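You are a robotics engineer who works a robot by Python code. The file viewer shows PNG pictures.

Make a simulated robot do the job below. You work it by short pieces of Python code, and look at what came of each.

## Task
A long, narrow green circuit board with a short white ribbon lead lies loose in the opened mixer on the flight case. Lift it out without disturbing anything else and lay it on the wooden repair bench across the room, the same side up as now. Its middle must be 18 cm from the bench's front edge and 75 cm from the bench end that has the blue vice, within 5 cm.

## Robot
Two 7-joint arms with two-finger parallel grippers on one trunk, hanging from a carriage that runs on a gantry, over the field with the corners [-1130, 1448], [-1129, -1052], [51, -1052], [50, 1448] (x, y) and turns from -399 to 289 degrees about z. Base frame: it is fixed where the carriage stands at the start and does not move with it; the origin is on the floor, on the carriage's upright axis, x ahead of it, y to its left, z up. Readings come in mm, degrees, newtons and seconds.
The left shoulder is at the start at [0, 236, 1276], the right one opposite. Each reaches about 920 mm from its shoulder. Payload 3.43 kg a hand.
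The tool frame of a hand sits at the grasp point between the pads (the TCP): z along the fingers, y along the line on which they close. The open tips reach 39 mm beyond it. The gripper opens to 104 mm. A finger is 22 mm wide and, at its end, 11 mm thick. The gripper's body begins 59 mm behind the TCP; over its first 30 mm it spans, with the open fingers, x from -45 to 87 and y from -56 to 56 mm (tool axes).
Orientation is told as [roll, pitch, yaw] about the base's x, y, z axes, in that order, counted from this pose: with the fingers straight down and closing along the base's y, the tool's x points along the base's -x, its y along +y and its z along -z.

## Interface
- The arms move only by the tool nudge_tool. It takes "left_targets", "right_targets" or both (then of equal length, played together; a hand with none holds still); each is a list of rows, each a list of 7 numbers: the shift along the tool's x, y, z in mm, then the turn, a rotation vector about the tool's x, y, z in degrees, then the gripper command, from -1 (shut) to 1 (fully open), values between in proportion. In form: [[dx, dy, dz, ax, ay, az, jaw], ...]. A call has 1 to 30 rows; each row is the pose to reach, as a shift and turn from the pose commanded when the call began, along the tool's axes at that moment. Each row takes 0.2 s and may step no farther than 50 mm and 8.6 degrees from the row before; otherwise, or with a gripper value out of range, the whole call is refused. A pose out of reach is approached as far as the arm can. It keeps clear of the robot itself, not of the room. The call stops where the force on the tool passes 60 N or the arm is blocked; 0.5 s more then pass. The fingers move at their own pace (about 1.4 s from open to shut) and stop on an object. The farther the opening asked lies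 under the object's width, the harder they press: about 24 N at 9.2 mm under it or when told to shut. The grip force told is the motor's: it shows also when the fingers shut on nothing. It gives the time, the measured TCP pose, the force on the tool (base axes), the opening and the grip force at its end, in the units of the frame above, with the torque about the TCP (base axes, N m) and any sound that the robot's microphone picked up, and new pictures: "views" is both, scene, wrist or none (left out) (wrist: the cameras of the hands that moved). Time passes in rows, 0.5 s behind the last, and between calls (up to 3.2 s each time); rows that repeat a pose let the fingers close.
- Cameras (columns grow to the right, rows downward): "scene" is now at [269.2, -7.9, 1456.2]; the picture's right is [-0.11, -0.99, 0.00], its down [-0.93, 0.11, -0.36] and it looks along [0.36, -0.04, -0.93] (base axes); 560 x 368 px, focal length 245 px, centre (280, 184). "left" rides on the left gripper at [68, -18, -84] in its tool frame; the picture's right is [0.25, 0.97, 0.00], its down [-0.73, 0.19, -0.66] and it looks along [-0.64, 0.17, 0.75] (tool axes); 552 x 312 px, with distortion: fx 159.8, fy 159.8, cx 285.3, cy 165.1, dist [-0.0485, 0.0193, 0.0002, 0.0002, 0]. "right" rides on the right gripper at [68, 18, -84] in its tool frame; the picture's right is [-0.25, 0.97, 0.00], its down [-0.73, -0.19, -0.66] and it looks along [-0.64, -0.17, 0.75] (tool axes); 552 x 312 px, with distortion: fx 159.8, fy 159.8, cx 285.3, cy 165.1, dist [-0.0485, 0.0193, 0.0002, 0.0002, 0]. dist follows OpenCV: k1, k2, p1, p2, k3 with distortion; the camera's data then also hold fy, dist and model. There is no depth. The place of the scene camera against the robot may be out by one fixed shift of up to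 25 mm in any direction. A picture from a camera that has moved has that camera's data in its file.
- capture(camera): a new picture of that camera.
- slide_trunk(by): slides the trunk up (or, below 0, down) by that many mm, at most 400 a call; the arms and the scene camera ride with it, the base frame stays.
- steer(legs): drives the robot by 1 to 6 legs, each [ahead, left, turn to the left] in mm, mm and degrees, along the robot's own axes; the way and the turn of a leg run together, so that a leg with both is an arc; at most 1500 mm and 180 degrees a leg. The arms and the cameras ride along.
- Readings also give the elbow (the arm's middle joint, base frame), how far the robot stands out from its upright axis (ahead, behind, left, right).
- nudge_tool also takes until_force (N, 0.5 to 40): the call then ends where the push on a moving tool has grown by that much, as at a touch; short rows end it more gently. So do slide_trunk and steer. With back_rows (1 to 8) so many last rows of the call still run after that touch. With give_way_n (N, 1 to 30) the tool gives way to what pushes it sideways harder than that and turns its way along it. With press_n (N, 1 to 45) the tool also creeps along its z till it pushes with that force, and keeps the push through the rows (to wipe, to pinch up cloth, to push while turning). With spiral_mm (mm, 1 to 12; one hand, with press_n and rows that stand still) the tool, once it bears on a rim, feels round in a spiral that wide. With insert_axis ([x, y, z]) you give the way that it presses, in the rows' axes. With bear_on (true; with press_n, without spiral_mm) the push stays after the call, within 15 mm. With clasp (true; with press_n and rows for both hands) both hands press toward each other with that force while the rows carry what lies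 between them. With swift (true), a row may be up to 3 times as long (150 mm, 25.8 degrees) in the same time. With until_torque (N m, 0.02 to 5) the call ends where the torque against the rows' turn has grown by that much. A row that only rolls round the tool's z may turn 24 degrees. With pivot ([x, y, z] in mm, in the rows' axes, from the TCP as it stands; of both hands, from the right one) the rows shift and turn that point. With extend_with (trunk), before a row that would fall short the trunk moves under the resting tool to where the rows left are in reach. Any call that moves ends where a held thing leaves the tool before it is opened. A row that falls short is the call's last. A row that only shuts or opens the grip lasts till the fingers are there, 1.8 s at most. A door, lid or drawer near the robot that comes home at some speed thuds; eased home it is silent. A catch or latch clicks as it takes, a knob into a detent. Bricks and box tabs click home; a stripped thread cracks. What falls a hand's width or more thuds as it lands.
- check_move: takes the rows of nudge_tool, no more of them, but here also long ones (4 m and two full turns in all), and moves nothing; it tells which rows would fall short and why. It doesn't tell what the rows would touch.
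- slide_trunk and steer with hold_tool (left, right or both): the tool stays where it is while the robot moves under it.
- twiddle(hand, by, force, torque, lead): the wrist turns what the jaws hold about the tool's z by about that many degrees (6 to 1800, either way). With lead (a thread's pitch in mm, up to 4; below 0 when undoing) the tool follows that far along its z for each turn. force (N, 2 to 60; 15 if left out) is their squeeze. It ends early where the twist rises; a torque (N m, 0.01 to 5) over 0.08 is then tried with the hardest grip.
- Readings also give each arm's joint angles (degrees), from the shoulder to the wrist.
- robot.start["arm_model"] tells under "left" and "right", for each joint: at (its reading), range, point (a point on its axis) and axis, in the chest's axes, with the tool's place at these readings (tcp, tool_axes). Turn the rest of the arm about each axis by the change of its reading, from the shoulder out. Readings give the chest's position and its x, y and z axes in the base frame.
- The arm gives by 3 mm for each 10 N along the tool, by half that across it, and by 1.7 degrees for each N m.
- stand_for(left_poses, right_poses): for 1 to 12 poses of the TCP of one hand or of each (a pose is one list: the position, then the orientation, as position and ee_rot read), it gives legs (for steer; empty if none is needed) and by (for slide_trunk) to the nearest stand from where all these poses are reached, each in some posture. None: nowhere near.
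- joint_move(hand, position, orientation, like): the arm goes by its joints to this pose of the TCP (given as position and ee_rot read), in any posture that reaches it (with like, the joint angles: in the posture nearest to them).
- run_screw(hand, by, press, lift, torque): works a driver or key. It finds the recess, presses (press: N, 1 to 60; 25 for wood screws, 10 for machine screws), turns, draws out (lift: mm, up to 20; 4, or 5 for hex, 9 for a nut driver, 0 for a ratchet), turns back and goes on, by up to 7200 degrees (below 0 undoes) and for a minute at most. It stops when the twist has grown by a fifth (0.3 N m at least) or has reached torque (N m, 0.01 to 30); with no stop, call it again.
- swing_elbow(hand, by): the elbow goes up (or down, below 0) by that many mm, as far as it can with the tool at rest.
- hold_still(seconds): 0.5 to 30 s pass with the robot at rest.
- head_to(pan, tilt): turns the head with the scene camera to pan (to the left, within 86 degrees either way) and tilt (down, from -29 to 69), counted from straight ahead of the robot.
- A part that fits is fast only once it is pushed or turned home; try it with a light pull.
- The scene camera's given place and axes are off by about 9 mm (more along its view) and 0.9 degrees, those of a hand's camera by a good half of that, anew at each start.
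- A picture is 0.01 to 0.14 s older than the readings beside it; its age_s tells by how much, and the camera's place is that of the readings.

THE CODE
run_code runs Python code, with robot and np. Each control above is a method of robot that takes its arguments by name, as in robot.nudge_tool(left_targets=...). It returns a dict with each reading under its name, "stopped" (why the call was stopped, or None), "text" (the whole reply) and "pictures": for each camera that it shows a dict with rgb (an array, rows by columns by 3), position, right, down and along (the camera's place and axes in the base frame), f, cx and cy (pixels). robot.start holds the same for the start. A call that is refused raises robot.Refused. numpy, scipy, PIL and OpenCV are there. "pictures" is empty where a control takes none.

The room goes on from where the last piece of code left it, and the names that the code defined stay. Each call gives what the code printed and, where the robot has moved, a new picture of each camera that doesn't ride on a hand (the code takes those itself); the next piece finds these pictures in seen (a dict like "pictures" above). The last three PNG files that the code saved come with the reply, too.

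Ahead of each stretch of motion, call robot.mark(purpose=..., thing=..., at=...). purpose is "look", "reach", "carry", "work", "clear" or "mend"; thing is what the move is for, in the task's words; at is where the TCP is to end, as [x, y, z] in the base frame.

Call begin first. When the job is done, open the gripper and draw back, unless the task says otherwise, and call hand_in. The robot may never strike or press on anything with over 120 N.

Request:
begin()

```text
The code runs in /workdir/runs/start0.
time: 0.0
left_position: [446.2, 165.2, 825.4]
left_ee_rot: [0.0, 0.1, 0.0]
left_wrist_force: [0.2, 0.5, -0.3]
left_ft_torque: [-0.01, -0.01, 0.03]
left_opening: 103.9
left_grasp_force: 0.1
left_joint angles: [-9.1, 3.9, 8.2, 95.0, 128.4, 136.7, 137.5]
left_elbow: [81.7, 222.4, 962.6]
right_position: [336.5, -223.2, 884.0]
right_ee_rot: [0.0, 0.0, 0.0]
right_wrist_force: [-0.8, 0.5, -0.1]
right_ft_torque: [0.0, -0.03, 0.0]
right_opening: 103.9
right_grasp_force: 0.0
right_joint angles: [-2.3, -30.2, 37.7, 106.4, 117.5, 150.9, 119.8]
right_elbow: [-26.6, -237.2, 979.8]
trunk travel left (down, up): [-290.0, 350.0]
robot x, y, heading: [-0.4, -2.2, -0.1]
stands out: [510.0, 155.0, 317.0, 310.0]
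chest position: [-0.4, 0.2, 1275.7]
chest axes: [[1.0, 0.0, 0.0], [0.0, 1.0, 0.0], [0.0, 0.0, 1.0]]
head pan, tilt: [-6.5, 68.8]
at 0 s; pictures: scene
```

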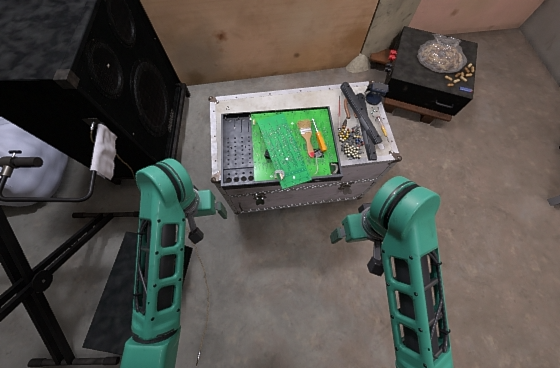

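```python
import numpy as np, cv2
from PIL import Image
s=robot.start
print(s.keys())
p=s['pictures']['scene']
print({k:v for k,v in p.items() if k!='rgb'})
print(s['arm_model'])
im=Image.fromarray(p['rgb'])
im.crop((195,60,415,225)).resize((1320,990),Image.BICUBIC).save('a.png')
for c in ['left','right']:
    r=robot.capture(camera=c)
    q=r['pictures'][c]
    print({k:v for k,v in q.items() if k!='rgb'})
    Image.fromarray(q['rgb']).resize((1104,624),Image.BICUBIC).save(c+'.png')
```

```text
dict_keys(['stopped', 'text', 'time', 'left_position', 'left_ee_rot', 'left_wrist_force', 'left_ft_torque', 'left_opening', 'left_grasp_force', 'left_joint angles', 'left_elbow', 'right_position', 'right_ee_rot', 'right_wrist_force', 'right_ft_torque', 'right_opening', 'right_grasp_force', 'right_joint angles', 'right_elbow', 'trunk travel left (down, up)', 'robot x, y, heading', 'stands out', 'chest position', 'chest axes', 'head pan, tilt', 'pictures', 'arm_model'])
{'position': array([ 269.2,   -7.9, 1456.2]), 'right': array([-0.1129, -0.9936,  0.    ]), 'down': array([-0.9261,  0.1052, -0.3624]), 'along': array([ 0.36  , -0.0409, -0.932 ]), 'f': 244.6, 'cx': 280.0, 'cy': 184.0, 'age_s': 0.024}
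{'left': {'at': [-9.06, 3.92, 8.22, 95.05, 128.44, 136.69, 137.5], 'range': [[-107.0, 107.0], [-66.0, 124.0], [-26.0, 95.0], [2.0, 147.0], [-164.0, 164.0], [-164.0, 164.0], [-172.0, 172.0]], 'point': [[0.0, 235.9, 102.8], [0.0, 235.9, 0.0], [10.9, 234.2, -161.3], [80.7, 223.0, -311.5], [205.4, 203.2, -311.7], [447.0, 164.6, -236.1], [447.0, 164.6, -306.1]], 'axis': [[0.0, 0.0, 1.0], [-0.1575, -0.9875, 0.0], [-0.1575, -0.9875, 0.0], [-0.1575, -0.9875, 0.0], [-0.9434, 0.1504, -0.2955], [-0.585, 0.6384, 0.5002], [-0.0001, 0.0, 1.0]], 'slides': [False, False, False, False, False, False, False], 'tcp': [447.0, 164.6, -450.5], 'tool_axes': [[-1.0, 0.0, -0.0001], [0.0, 1.0, 0.0], [0.0001, 0.0, -1.0]]}, 'right': {'at': [-2.34, -30.21, 37.71, 106.39, 117.47, 150.86, 119.8], 'range': [[-107.0, 107.0], [-66.0, 124.0], [-26.0, 95.0], [2.0, 147.0], [-164.0, 164.0], [-164.0, 164.0], [-172.0, 172.0]], 'point': [[0.0, -235.9, 102.8], [0.0, -235.9, 0.0], [-81.3, -239.2, -139.7], [-23.0, -236.8, -295.1], [102.3, -231.7, -280.6], [336.2, -222.2, -176.9], [336.2, -222.2, -246.9]], 'axis': [[0.0, 0.0, -1.0], [0.0408, -0.9992, 0.0], [0.0408, -0.9992, 0.0], [0.0408, -0.9992, 0.0], [0.9136, 0.0373, 0.405], [0.7516, 0.4304, -0.4999], [0.0002, 0.0002, -1.0]], 'slides': [False, False, False, False, False, False, False], 'tcp': [336.3, -222.2, -391.4], 'tool_axes': [[-1.0, 0.0001, -0.0002], [0.0001, 1.0, 0.0002], [0.0002, 0.0002, -1.0]]}}
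{'position': array([381.4, 147.7, 908.6]), 'right': array([-2.536e-01,  9.673e-01, -3.000e-04]), 'down': array([0.7292, 0.1913, 0.657 ]), 'along': array([ 0.6356,  0.1664, -0.7539]), 'f': 159.8, 'cx': 285.3, 'cy': 165.1, 'fy': 159.8, 'dist': array([-0.0485,  0.0193,  0.0002,  0.0002,  0.    ]), 'model': 'radial', 'age_s': 0.024}
{'position': array([ 269.4, -205.1,  970.2]), 'right': array([0.2531, 0.9675, 0.001 ]), 'down': array([ 0.7291, -0.1915,  0.6571]), 'along': array([ 0.6359, -0.1656, -0.7538]), 'f': 159.8, 'cx': 285.3, 'cy': 165.1, 'fy': 159.8, 'dist': array([-0.0485,  0.0193,  0.0002,  0.0002,  0.    ]), 'model': 'radial', 'age_s': 0.036}
at 0 s; pictures: a.png, left.png, right.png
```

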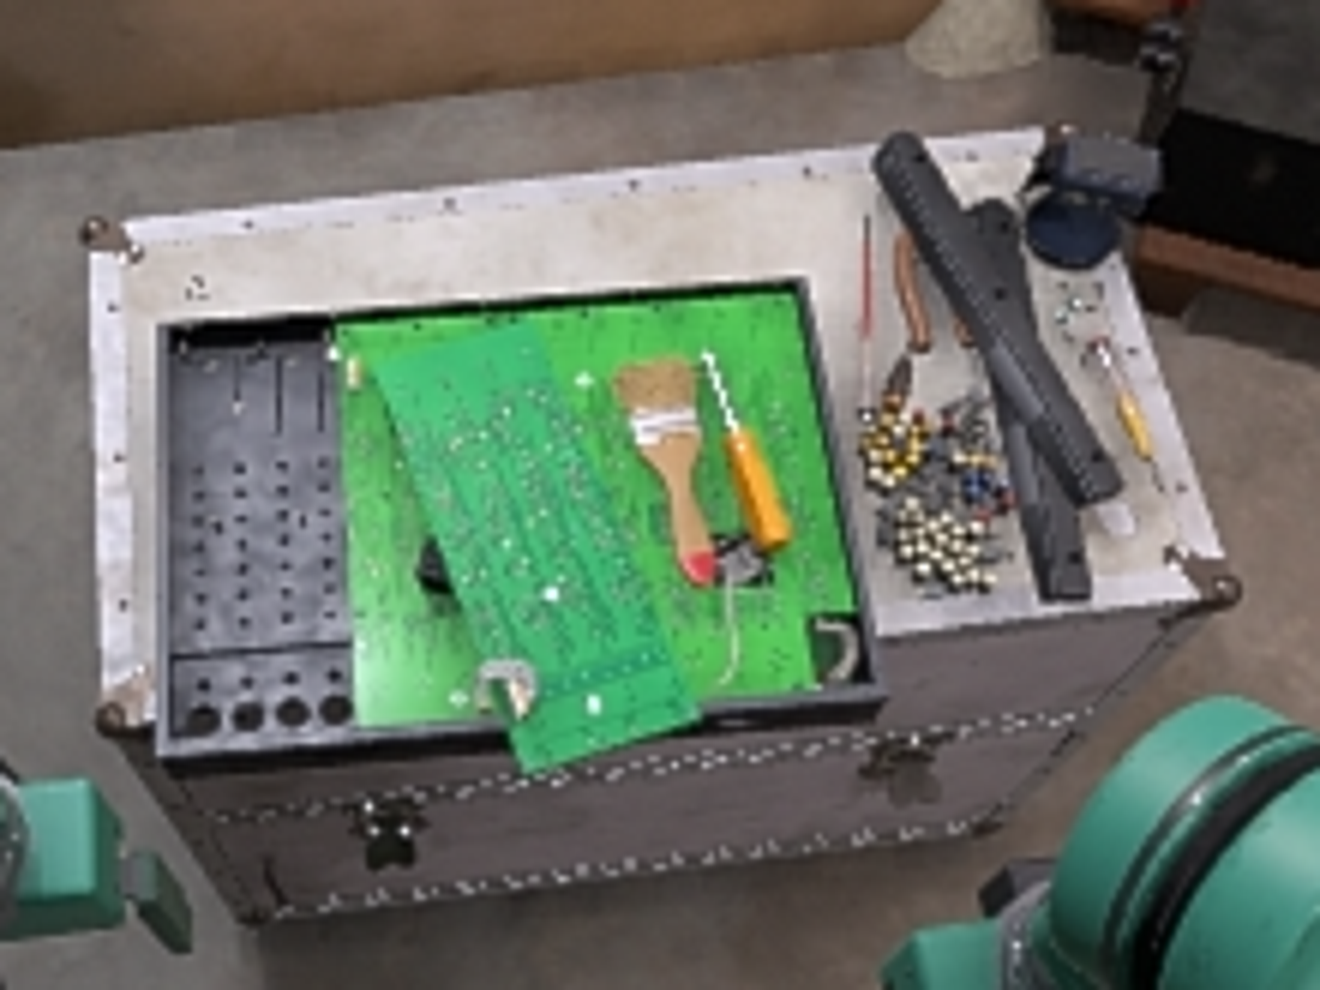

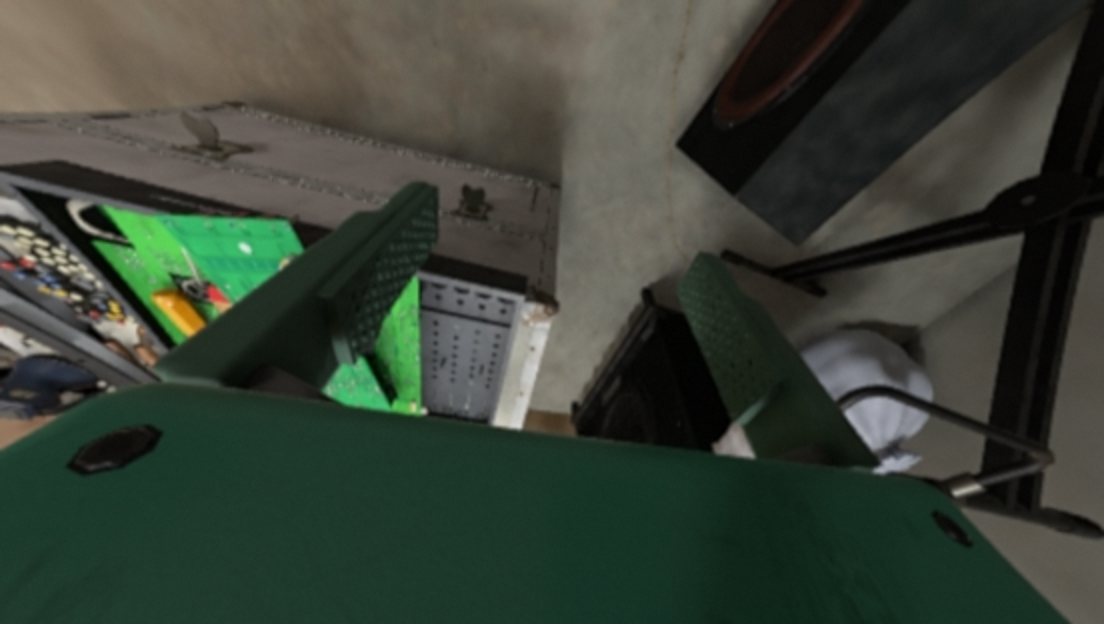

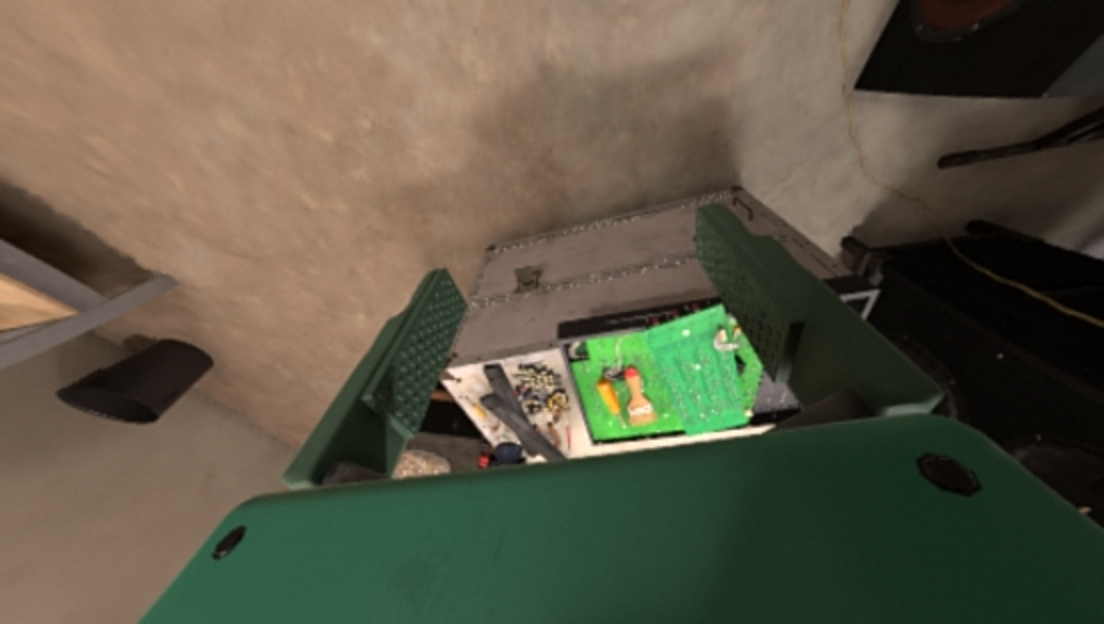

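```python
P0={'scene':robot.start['pictures']['scene']}
def avgcap(c,n=6):
    qs=[robot.capture(camera=c)['pictures'][c] for i in range(n)]
    q=dict(qs[-1]); q['rgb']=np.mean([x['rgb'].astype(float) for x in qs],0).round().astype(np.uint8); return q
for c in ['scene','left','right']: P0[c]=avgcap(c,4)
from PIL import ImageDraw
def zoom(q,box,k,name,grid=10,pts=None,gain=None):
    a=q['rgb']
    if gain: a=(255*(a/255.)**gain).astype(np.uint8)
    im=Image.fromarray(a).crop(box).resize(((box[2]-box[0])*k,(box[3]-box[1])*k),Image.BICUBIC)
    d=ImageDraw.Draw(im)
    if grid:
        for x in range((box[0]//grid+1)*grid,box[2],grid):
            X=(x-box[0]+.5)*k; d.line([X,0,X,8],fill='yellow'); d.text((X+2,8),str(x),fill='yellow')
        for y in range((box[1]//grid+1)*grid,box[3],grid):
            Y=(y-box[1]+.5)*k; d.line([0,Y,8,Y],fill='yellow'); d.text((10,Y-5),str(y),fill='yellow')
    if pts is not None:
        for u,v in pts:
            X=(u-box[0]+.5)*k;Y=(v-box[1]+.5)*k; d.ellipse([X-3,Y-3,X+3,Y+3],outline='red')
    im.save(name)
def ray(q,u,v):
    if 'dist' in q:
        K=np.array([[q['f'],0,q['cx']],[0,q['fy'],q['cy']],[0,0,1]])
        x,y=cv2.undistortPointsIter(np.array([[[u,v]]],float),K,np.array(q['dist']),None,None,(3,100,1e-9))[0,0]
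    else: x=(u-q['cx'])/q['f'];y=(v-q['cy'])/q['f']
    d=x*np.array(q['right'])+y*np.array(q['down'])+np.array(q['along'])
    return np.array(q['position']),d/np.linalg.norm(d)
def proj(q,X):
    d=np.array(X)-q['position']; z=d@q['along'];x=d@q['right']/z;y=d@q['down']/z
    if 'dist' in q:
        k1,k2,p1,p2,k3=q['dist'];r2=x*x+y*y;s=1+k1*r2+k2*r2*r2
        x,y=x*s+2*p1*x*y+p2*(r2+2*x*x),y*s+p1*(r2+2*y*y)+2*p2*x*y
    return np.array([q['cx']+q['f']*x,q['cy']+q['f']*y])
def tri(obs):
    A=np.zeros((3,3));b=np.zeros(3)
    for q,u,v in obs:
        o,d=ray(q,u,v);M=np.eye(3)-np.outer(d,d);A+=M;b+=M@o
    X=np.linalg.solve(A,b)
    return X.round(1),[(proj(q,X)-[u,v]).round(1) for q,u,v in obs]
def onz(q,u,v,z):
    o,d=ray(q,u,v);return o+d*(z-o[2])/d[2]
zoom(P0['scene'],(240,100,345,200),10,'a.png')
zoom(P0['left'],(30,85,250,215),6,'b.png')
zoom(P0['right'],(270,135,400,230),10,'c.png')
```

```text
at 0 s; pictures: a.png, b.png, c.png
```

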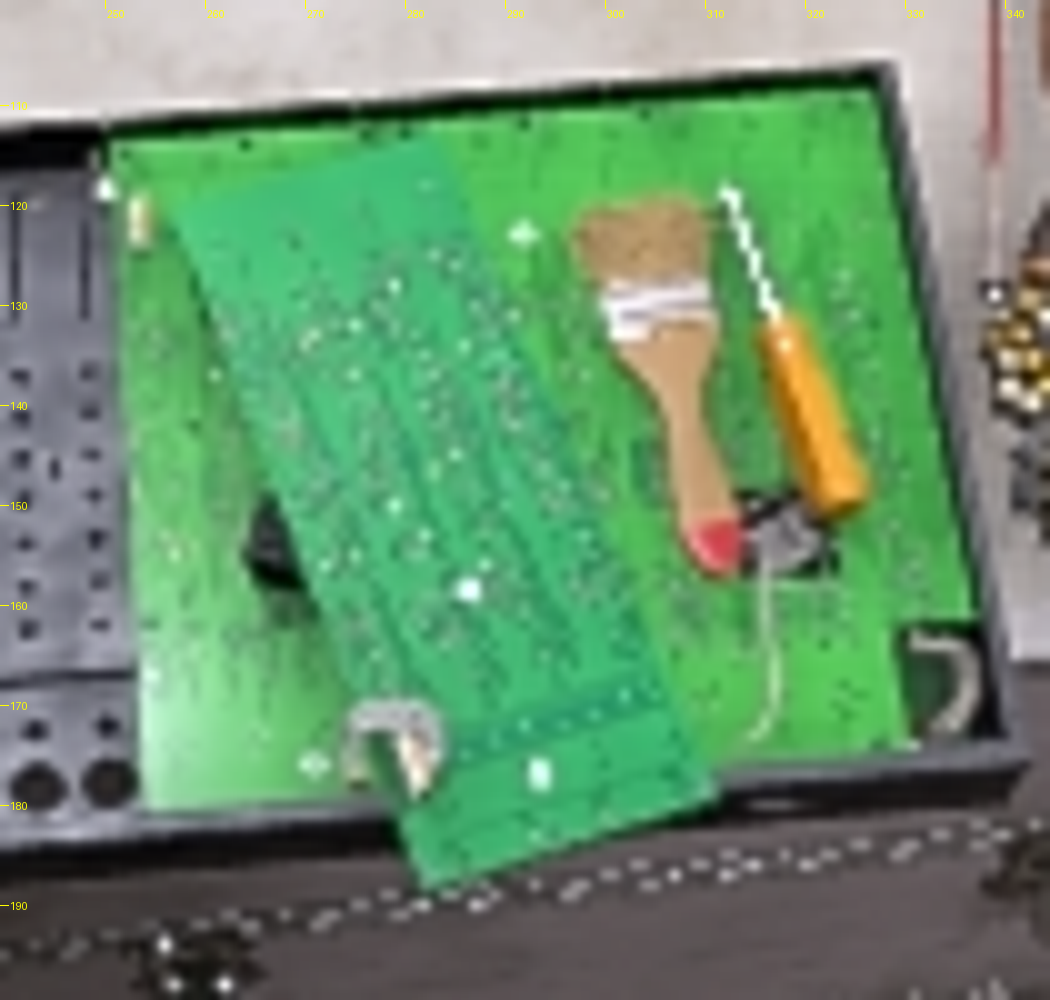

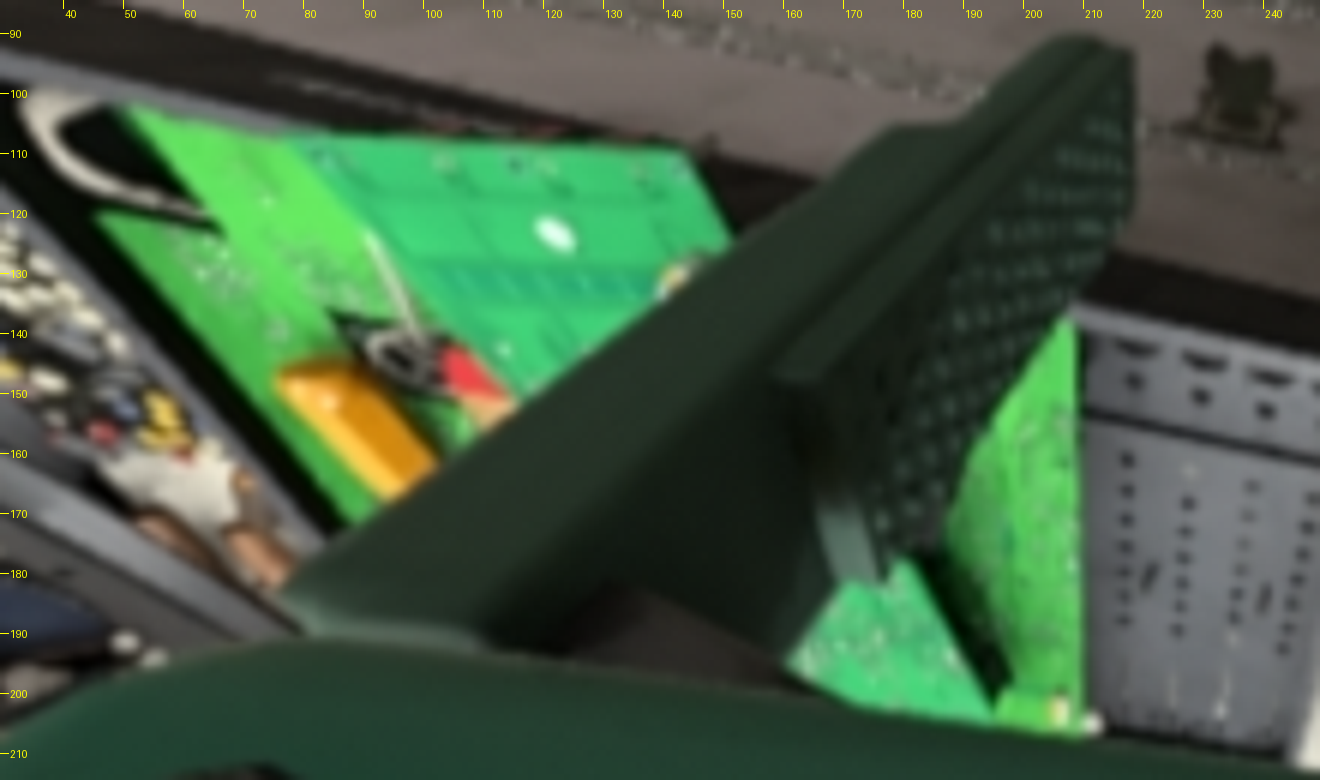

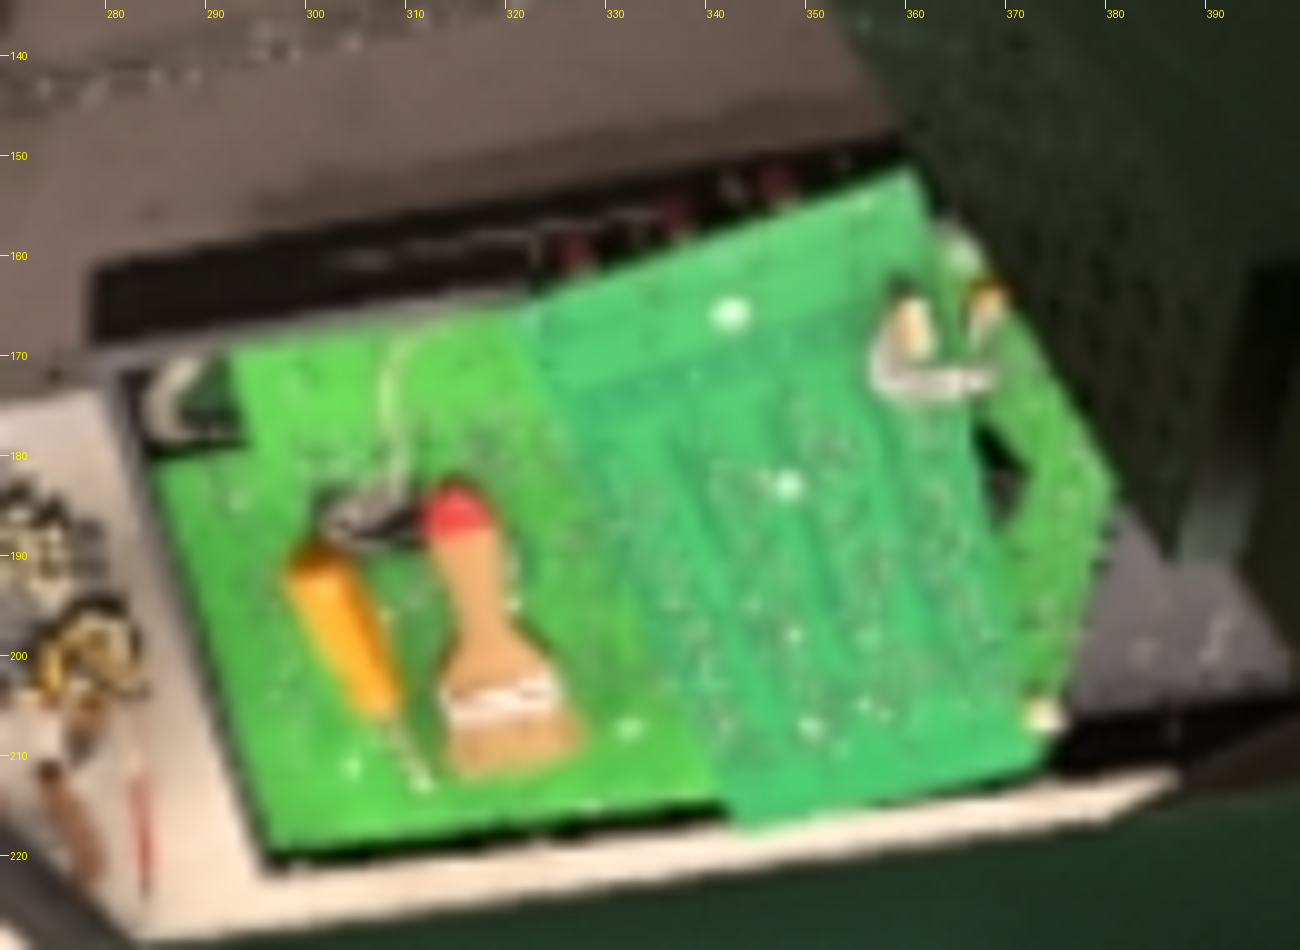

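```python
S,L,R=P0['scene'],P0['left'],P0['right']
def s_(X,Y): return (S,240+X/10-.5,100+Y/10-.5)
def l_(X,Y): return (L,30+X/6-.5,85+Y/6-.5)
def r_(X,Y): return (R,270+X/10-.5,135+Y/10-.5)
obs={'nearL':[s_(422,893),l_(685,148),r_(912,165)],
'nearR':[s_(722,793),l_(283,136),r_(503,308)],
'farL':[s_(165,208),r_(1045,765)],
'farR':[s_(437,132),r_(738,836)],
'dot1':[s_(540,773),l_(555,234),r_(730,314)],
'dot2':[s_(469,589),r_(788,485)],
'red':[s_(714,545),l_(470,372),r_(455,510)],
'conn':[s_(140,220),l_(1058,708),r_(1043,717)],
'mixFR':[s_(893,62),r_(262,880)],
'mixNR':[s_(1030,757),r_(85,352)],
'mixNRb':[s_(1012,800),r_(90,268)],
'screwtip':[s_(727,190),r_(424,783)],
'star':[s_(522,233),r_(628,727)],
'plug':[s_(415,765),l_(678,277),r_(912,322)],
'notch':[s_(897,622),l_(228,236),r_(247,447)],
'notch2':[s_(975,617),l_(95,213),r_(152,463)],
}
T={}
for k,o in obs.items():
    T[k],e=tri(o);print(k,T[k],e)
    if len(o)==3: print('    LR',tri(o[1:])[0],'SL',tri(o[:2])[0],'SR',tri([o[0],o[2]])[0])
for a,b in [('nearL','nearR'),('farL','farR'),('nearL','farL'),('nearR','farR')]: print(a,b,np.linalg.norm(T[a]-T[b]),T[b]-T[a])
```

```text
nearL [559.7 -64.6 631. ] [array([4.9, 1.9]), array([6.3, 5.7]), array([ 3.8, -0.4])]
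    LR [554.4 -74.7 630.9] SL [546.8 -50.1 658.5] SR [588.6 -54.6 589.2]
nearR [ 583.5 -176.1  632.8] [array([4.6, 2.3]), array([7.9, 5.2]), array([3.6, 0.4])]
    LR [ 578.2 -185.5  632.1] SL [ 574.5 -159.8  653.3] SR [ 616.7 -176.6  586.5]
farL [896.6  11.7 608.6] [array([ 2.2, -1.8]), array([ 2.4, -1.8])]
farR [ 923.6 -108.   605.2] [array([ 2.8, -1.7]), array([ 2.7, -1.8])]
dot1 [ 600.1 -113.1  632.7] [array([5., 2.]), array([6.3, 5. ]), array([ 3.7, -0.2])]
    LR [ 594.8 -123.3  632.3] SL [587.5 -97.7 656. ] SR [ 631.8 -107.4  591.6]
dot2 [710.3 -90.4 598.3] [array([ 1.8, -1.4]), array([ 2. , -1.8])]
red [ 699.2 -199.3  602.5] [array([5.3, 2.2]), array([5.7, 3.9]), array([3.4, 0.1])]
    LR [ 693.6 -210.3  601.6] SL [ 684.7 -181.1  624.6] SR [ 738.4 -200.5  559.3]
conn [887.8  13.1 595. ] [array([4.8, 0.8]), array([3.4, 3.1]), array([ 1.8, -1.1])]
    LR [877.    2.3 598.8] SL [872.7  18.8 606.6] SR [914.9  24.8 576.3]
mixFR [ 955.  -318.2  578.6] [array([ 3.6, -1.1]), array([ 3.1, -1.4])]
mixNR [ 628.6 -313.4  556.1] [array([ 3.1, -0.9]), array([ 3.2, -1.6])]
mixNRb [ 628.5 -314.9  510.4] [array([ 2.5, -0.8]), array([ 2.5, -1.4])]
screwtip [ 903.3 -234.7  571. ] [array([ 3.2, -1.3]), array([ 2.9, -1.6])]
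star [ 901.3 -143.3  558.8] [array([ 2.8, -1.6]), array([ 2.6, -1.7])]
plug [600.9 -68.2 646.1] [array([5.3, 2.4]), array([6.4, 6.8]), array([ 3.6, -0.7])]
    LR [593.3 -78.7 646.9] SL [587.3 -55.  668.7] SR [633.4 -58.1 608.3]
notch [ 661.1 -264.5  593.2] [array([4.7, 2.5]), array([6.7, 4.4]), array([3.2, 0.4])]
    LR [ 655.7 -274.7  591.7] SL [ 650.8 -245.9  613. ] SR [ 699.7 -272.7  545.8]
notch2 [ 659.1 -295.7  595.5] [array([5. , 2.4]), array([7.5, 4.2]), array([3.7, 0.5])]
    LR [ 655.6 -308.   592.3] SL [ 648.8 -274.6  616. ] SR [ 696.7 -306.8  548.3]
nearL nearR 114.02600580569329 [  23.8 -111.5    1.8]
farL farR 122.75442965530816 [  27.  -119.7   -3.4]
nearL farL 346.15756527916585 [336.9  76.3 -22.4]
nearR farR 347.94738107938105 [340.1  68.1 -27.6]
at 0 s; pictures: none, as the robot has not moved
```

```python
robot.mark(purpose="look",thing="wooden repair bench",at=robot.start['right_position'])
r=robot.head_to(pan=-86,tilt=35)
print(r['text'])
H1=avgcap('scene',3)
zoom(H1,(0,0,560,368),2,'a.png',grid=50)
```

```text
time: 1.9
left_position: [446.2, 165.2, 825.4]
left_ee_rot: [0.0, 0.1, 0.0]
left_wrist_force: [-0.3, 1.3, -0.2]
left_ft_torque: [-0.01, -0.02, -0.01]
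left_opening: 103.9
left_grasp_force: 0.0
left_joint angles: [-9.1, 3.9, 8.2, 95.0, 128.4, 136.7, 137.5]
left_elbow: [81.7, 222.4, 962.6]
right_position: [336.5, -223.2, 884.0]
right_ee_rot: [0.0, 0.0, 0.0]
right_wrist_force: [0.2, 0.1, -0.5]
right_ft_torque: [-0.01, 0.03, 0.0]
right_opening: 103.9
right_grasp_force: 0.1
right_joint angles: [-2.3, -30.2, 37.7, 106.4, 117.5, 150.9, 119.8]
right_elbow: [-26.6, -237.2, 979.8]
trunk travel left (down, up): [-290.0, 350.0]
robot x, y, heading: [-0.4, -2.2, -0.1]
stands out: [510.0, 155.0, 317.0, 310.0]
chest position: [-0.4, 0.2, 1275.7]
chest axes: [[1.0, 0.0, 0.0], [0.0, 1.0, 0.0], [0.0, 0.0, 1.0]]
head pan, tilt: [-85.9, 35.0]
at 2 s; pictures: scene, a.png
```

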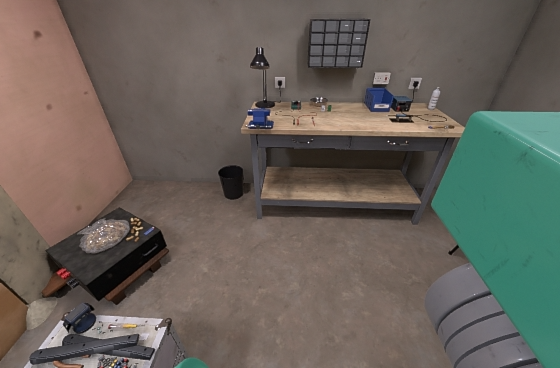

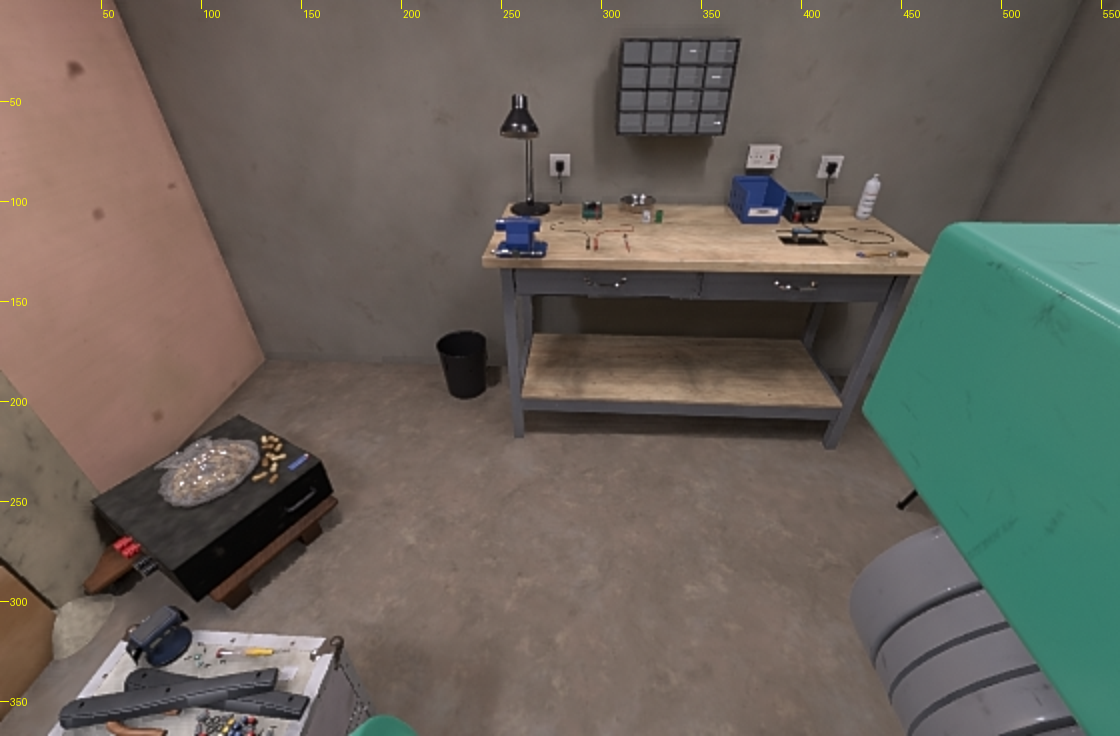

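```python
print({k:v for k,v in H1.items() if k!='rgb'})
fl=onz(H1,259,218,0);fr=onz(H1,415,223.5,0);print(fl,fr)
for z in [800,850,900]:
    print(z,[onz(H1,*p,z).round() for p in [(241,128.5),(461,132.5),(253,101.5),(427,103)]])
zoom(H1,(230,80,480,235),5,'a.png')
zoom(S,(200,70,410,225),6,'b.png')
zoom(R,(200,80,460,240),5,'c.png')
```

```text
{'position': array([ 208.5, -118.8, 1513.4]), 'right': array([-0.9974, -0.0714,  0.    ]), 'down': array([-0.0409,  0.5721, -0.8191]), 'along': array([ 0.0585, -0.817 , -0.5736]), 'f': 244.6, 'cx': 280.0, 'cy': 184.0, 'age_s': 0.04}
[  513.28161694 -1728.82102598     0.        ] [ -860.4828234  -1756.86298366     0.        ]
800 [array([  626., -1840.,   800.]), array([ -985., -1880.,   800.]), array([  646., -2523.,   800.]), array([-1036., -2595.,   800.])]
850 [array([  597., -1719.,   850.]), array([ -901., -1757.,   850.]), array([  615., -2355.,   850.]), array([ -949., -2421.,   850.])]
900 [array([  567., -1599.,   900.]), array([ -817., -1633.,   900.]), array([  585., -2186.,   900.]), array([ -861., -2248.,   900.])]
at 2 s; pictures: a.png, b.png, c.png
```

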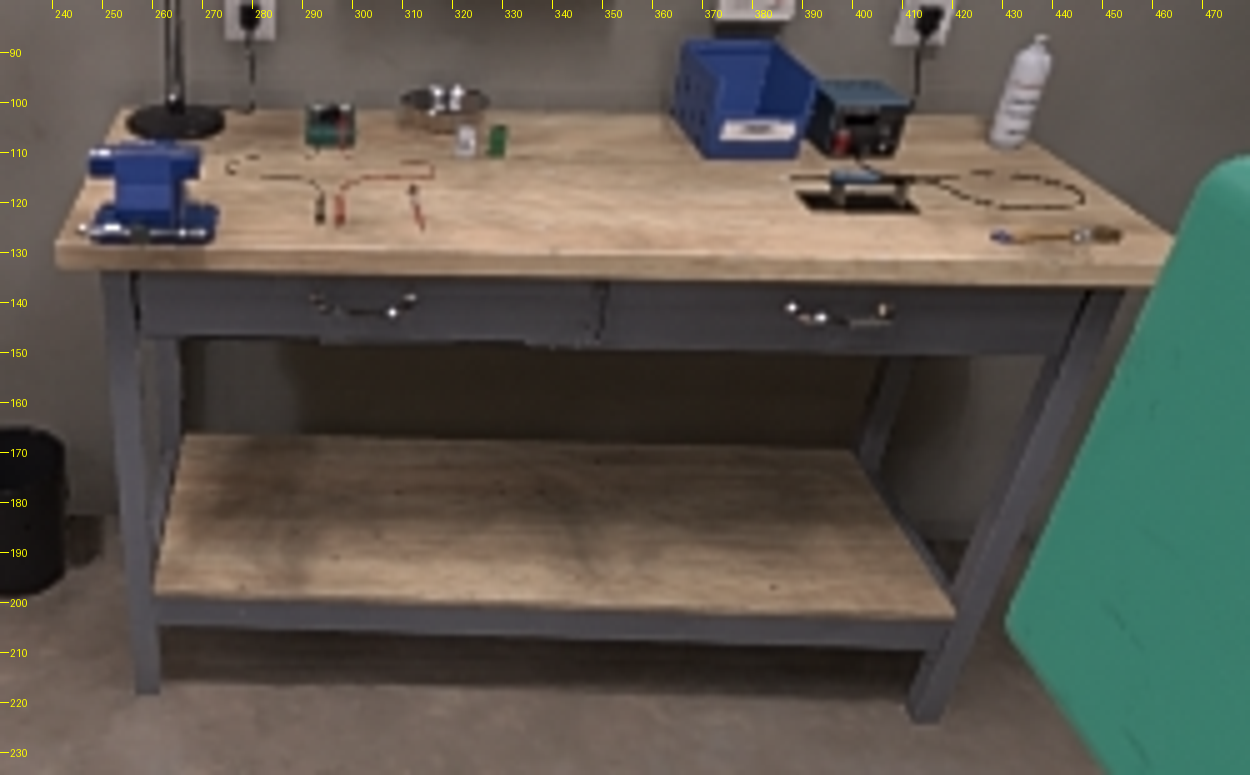

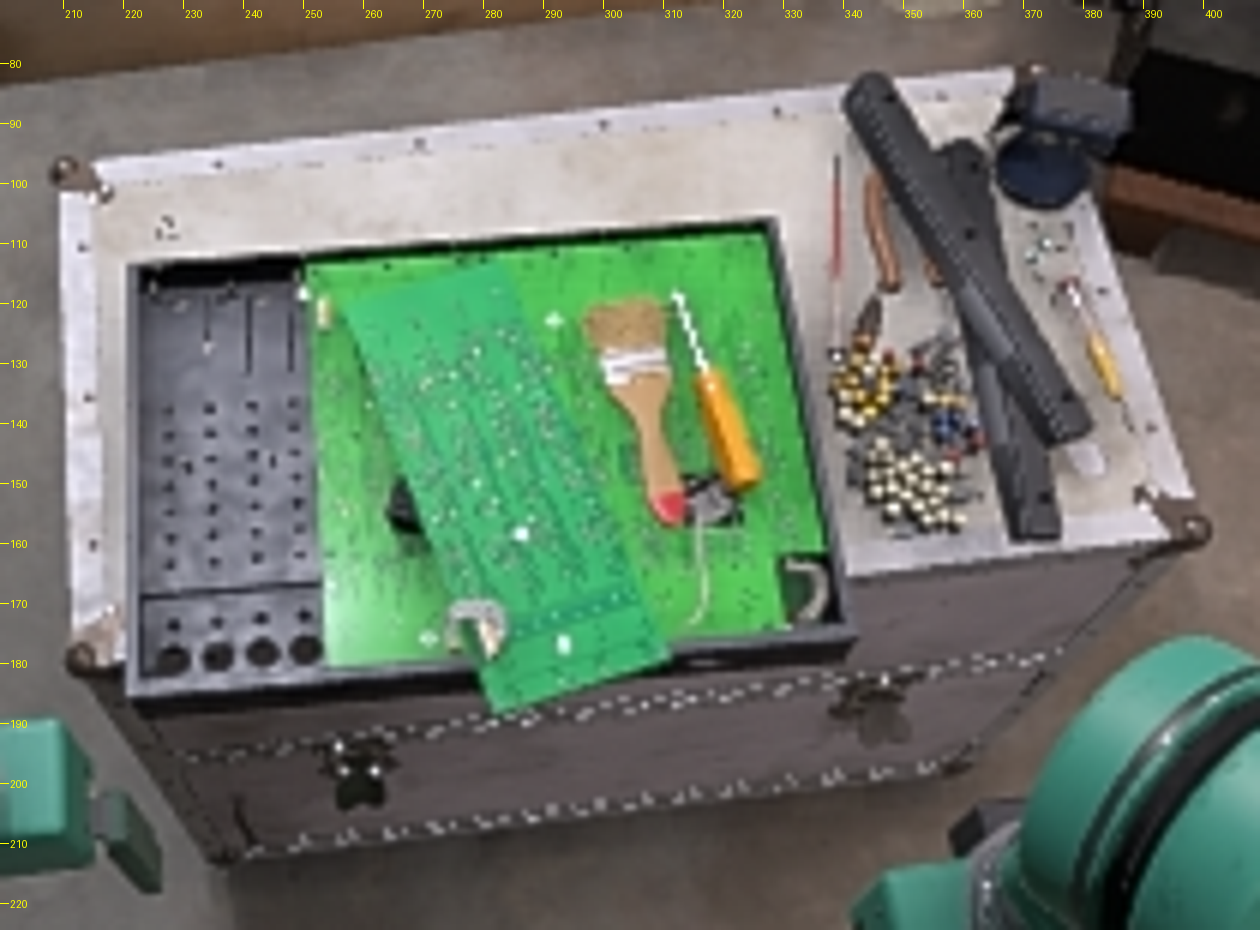

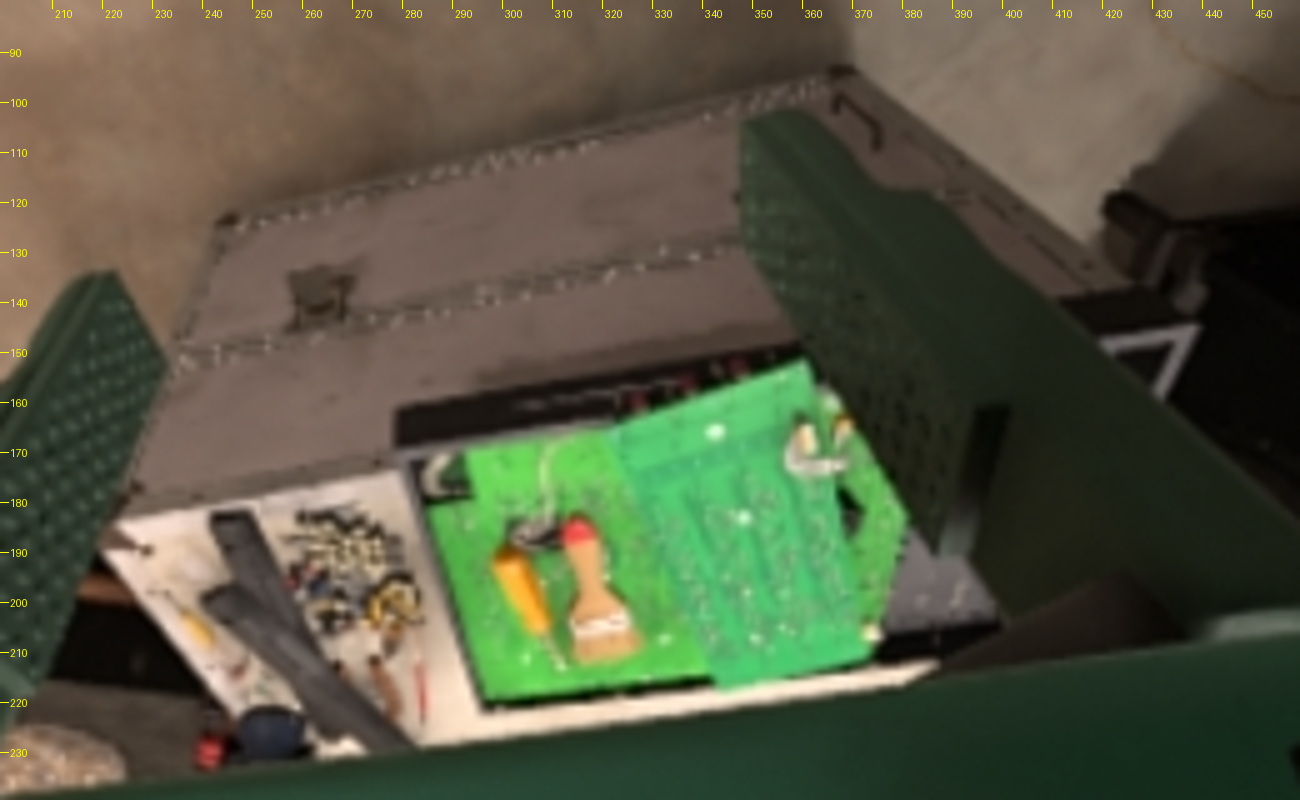

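```python
zoom(L,(0,35,330,225),4,'a.png')
zoom(H1,(15,290,215,368),6,'b.png')
zoom(S,(130,150,450,300),4,'c.png')
```

```text
at 2 s; pictures: a.png, b.png, c.png
```

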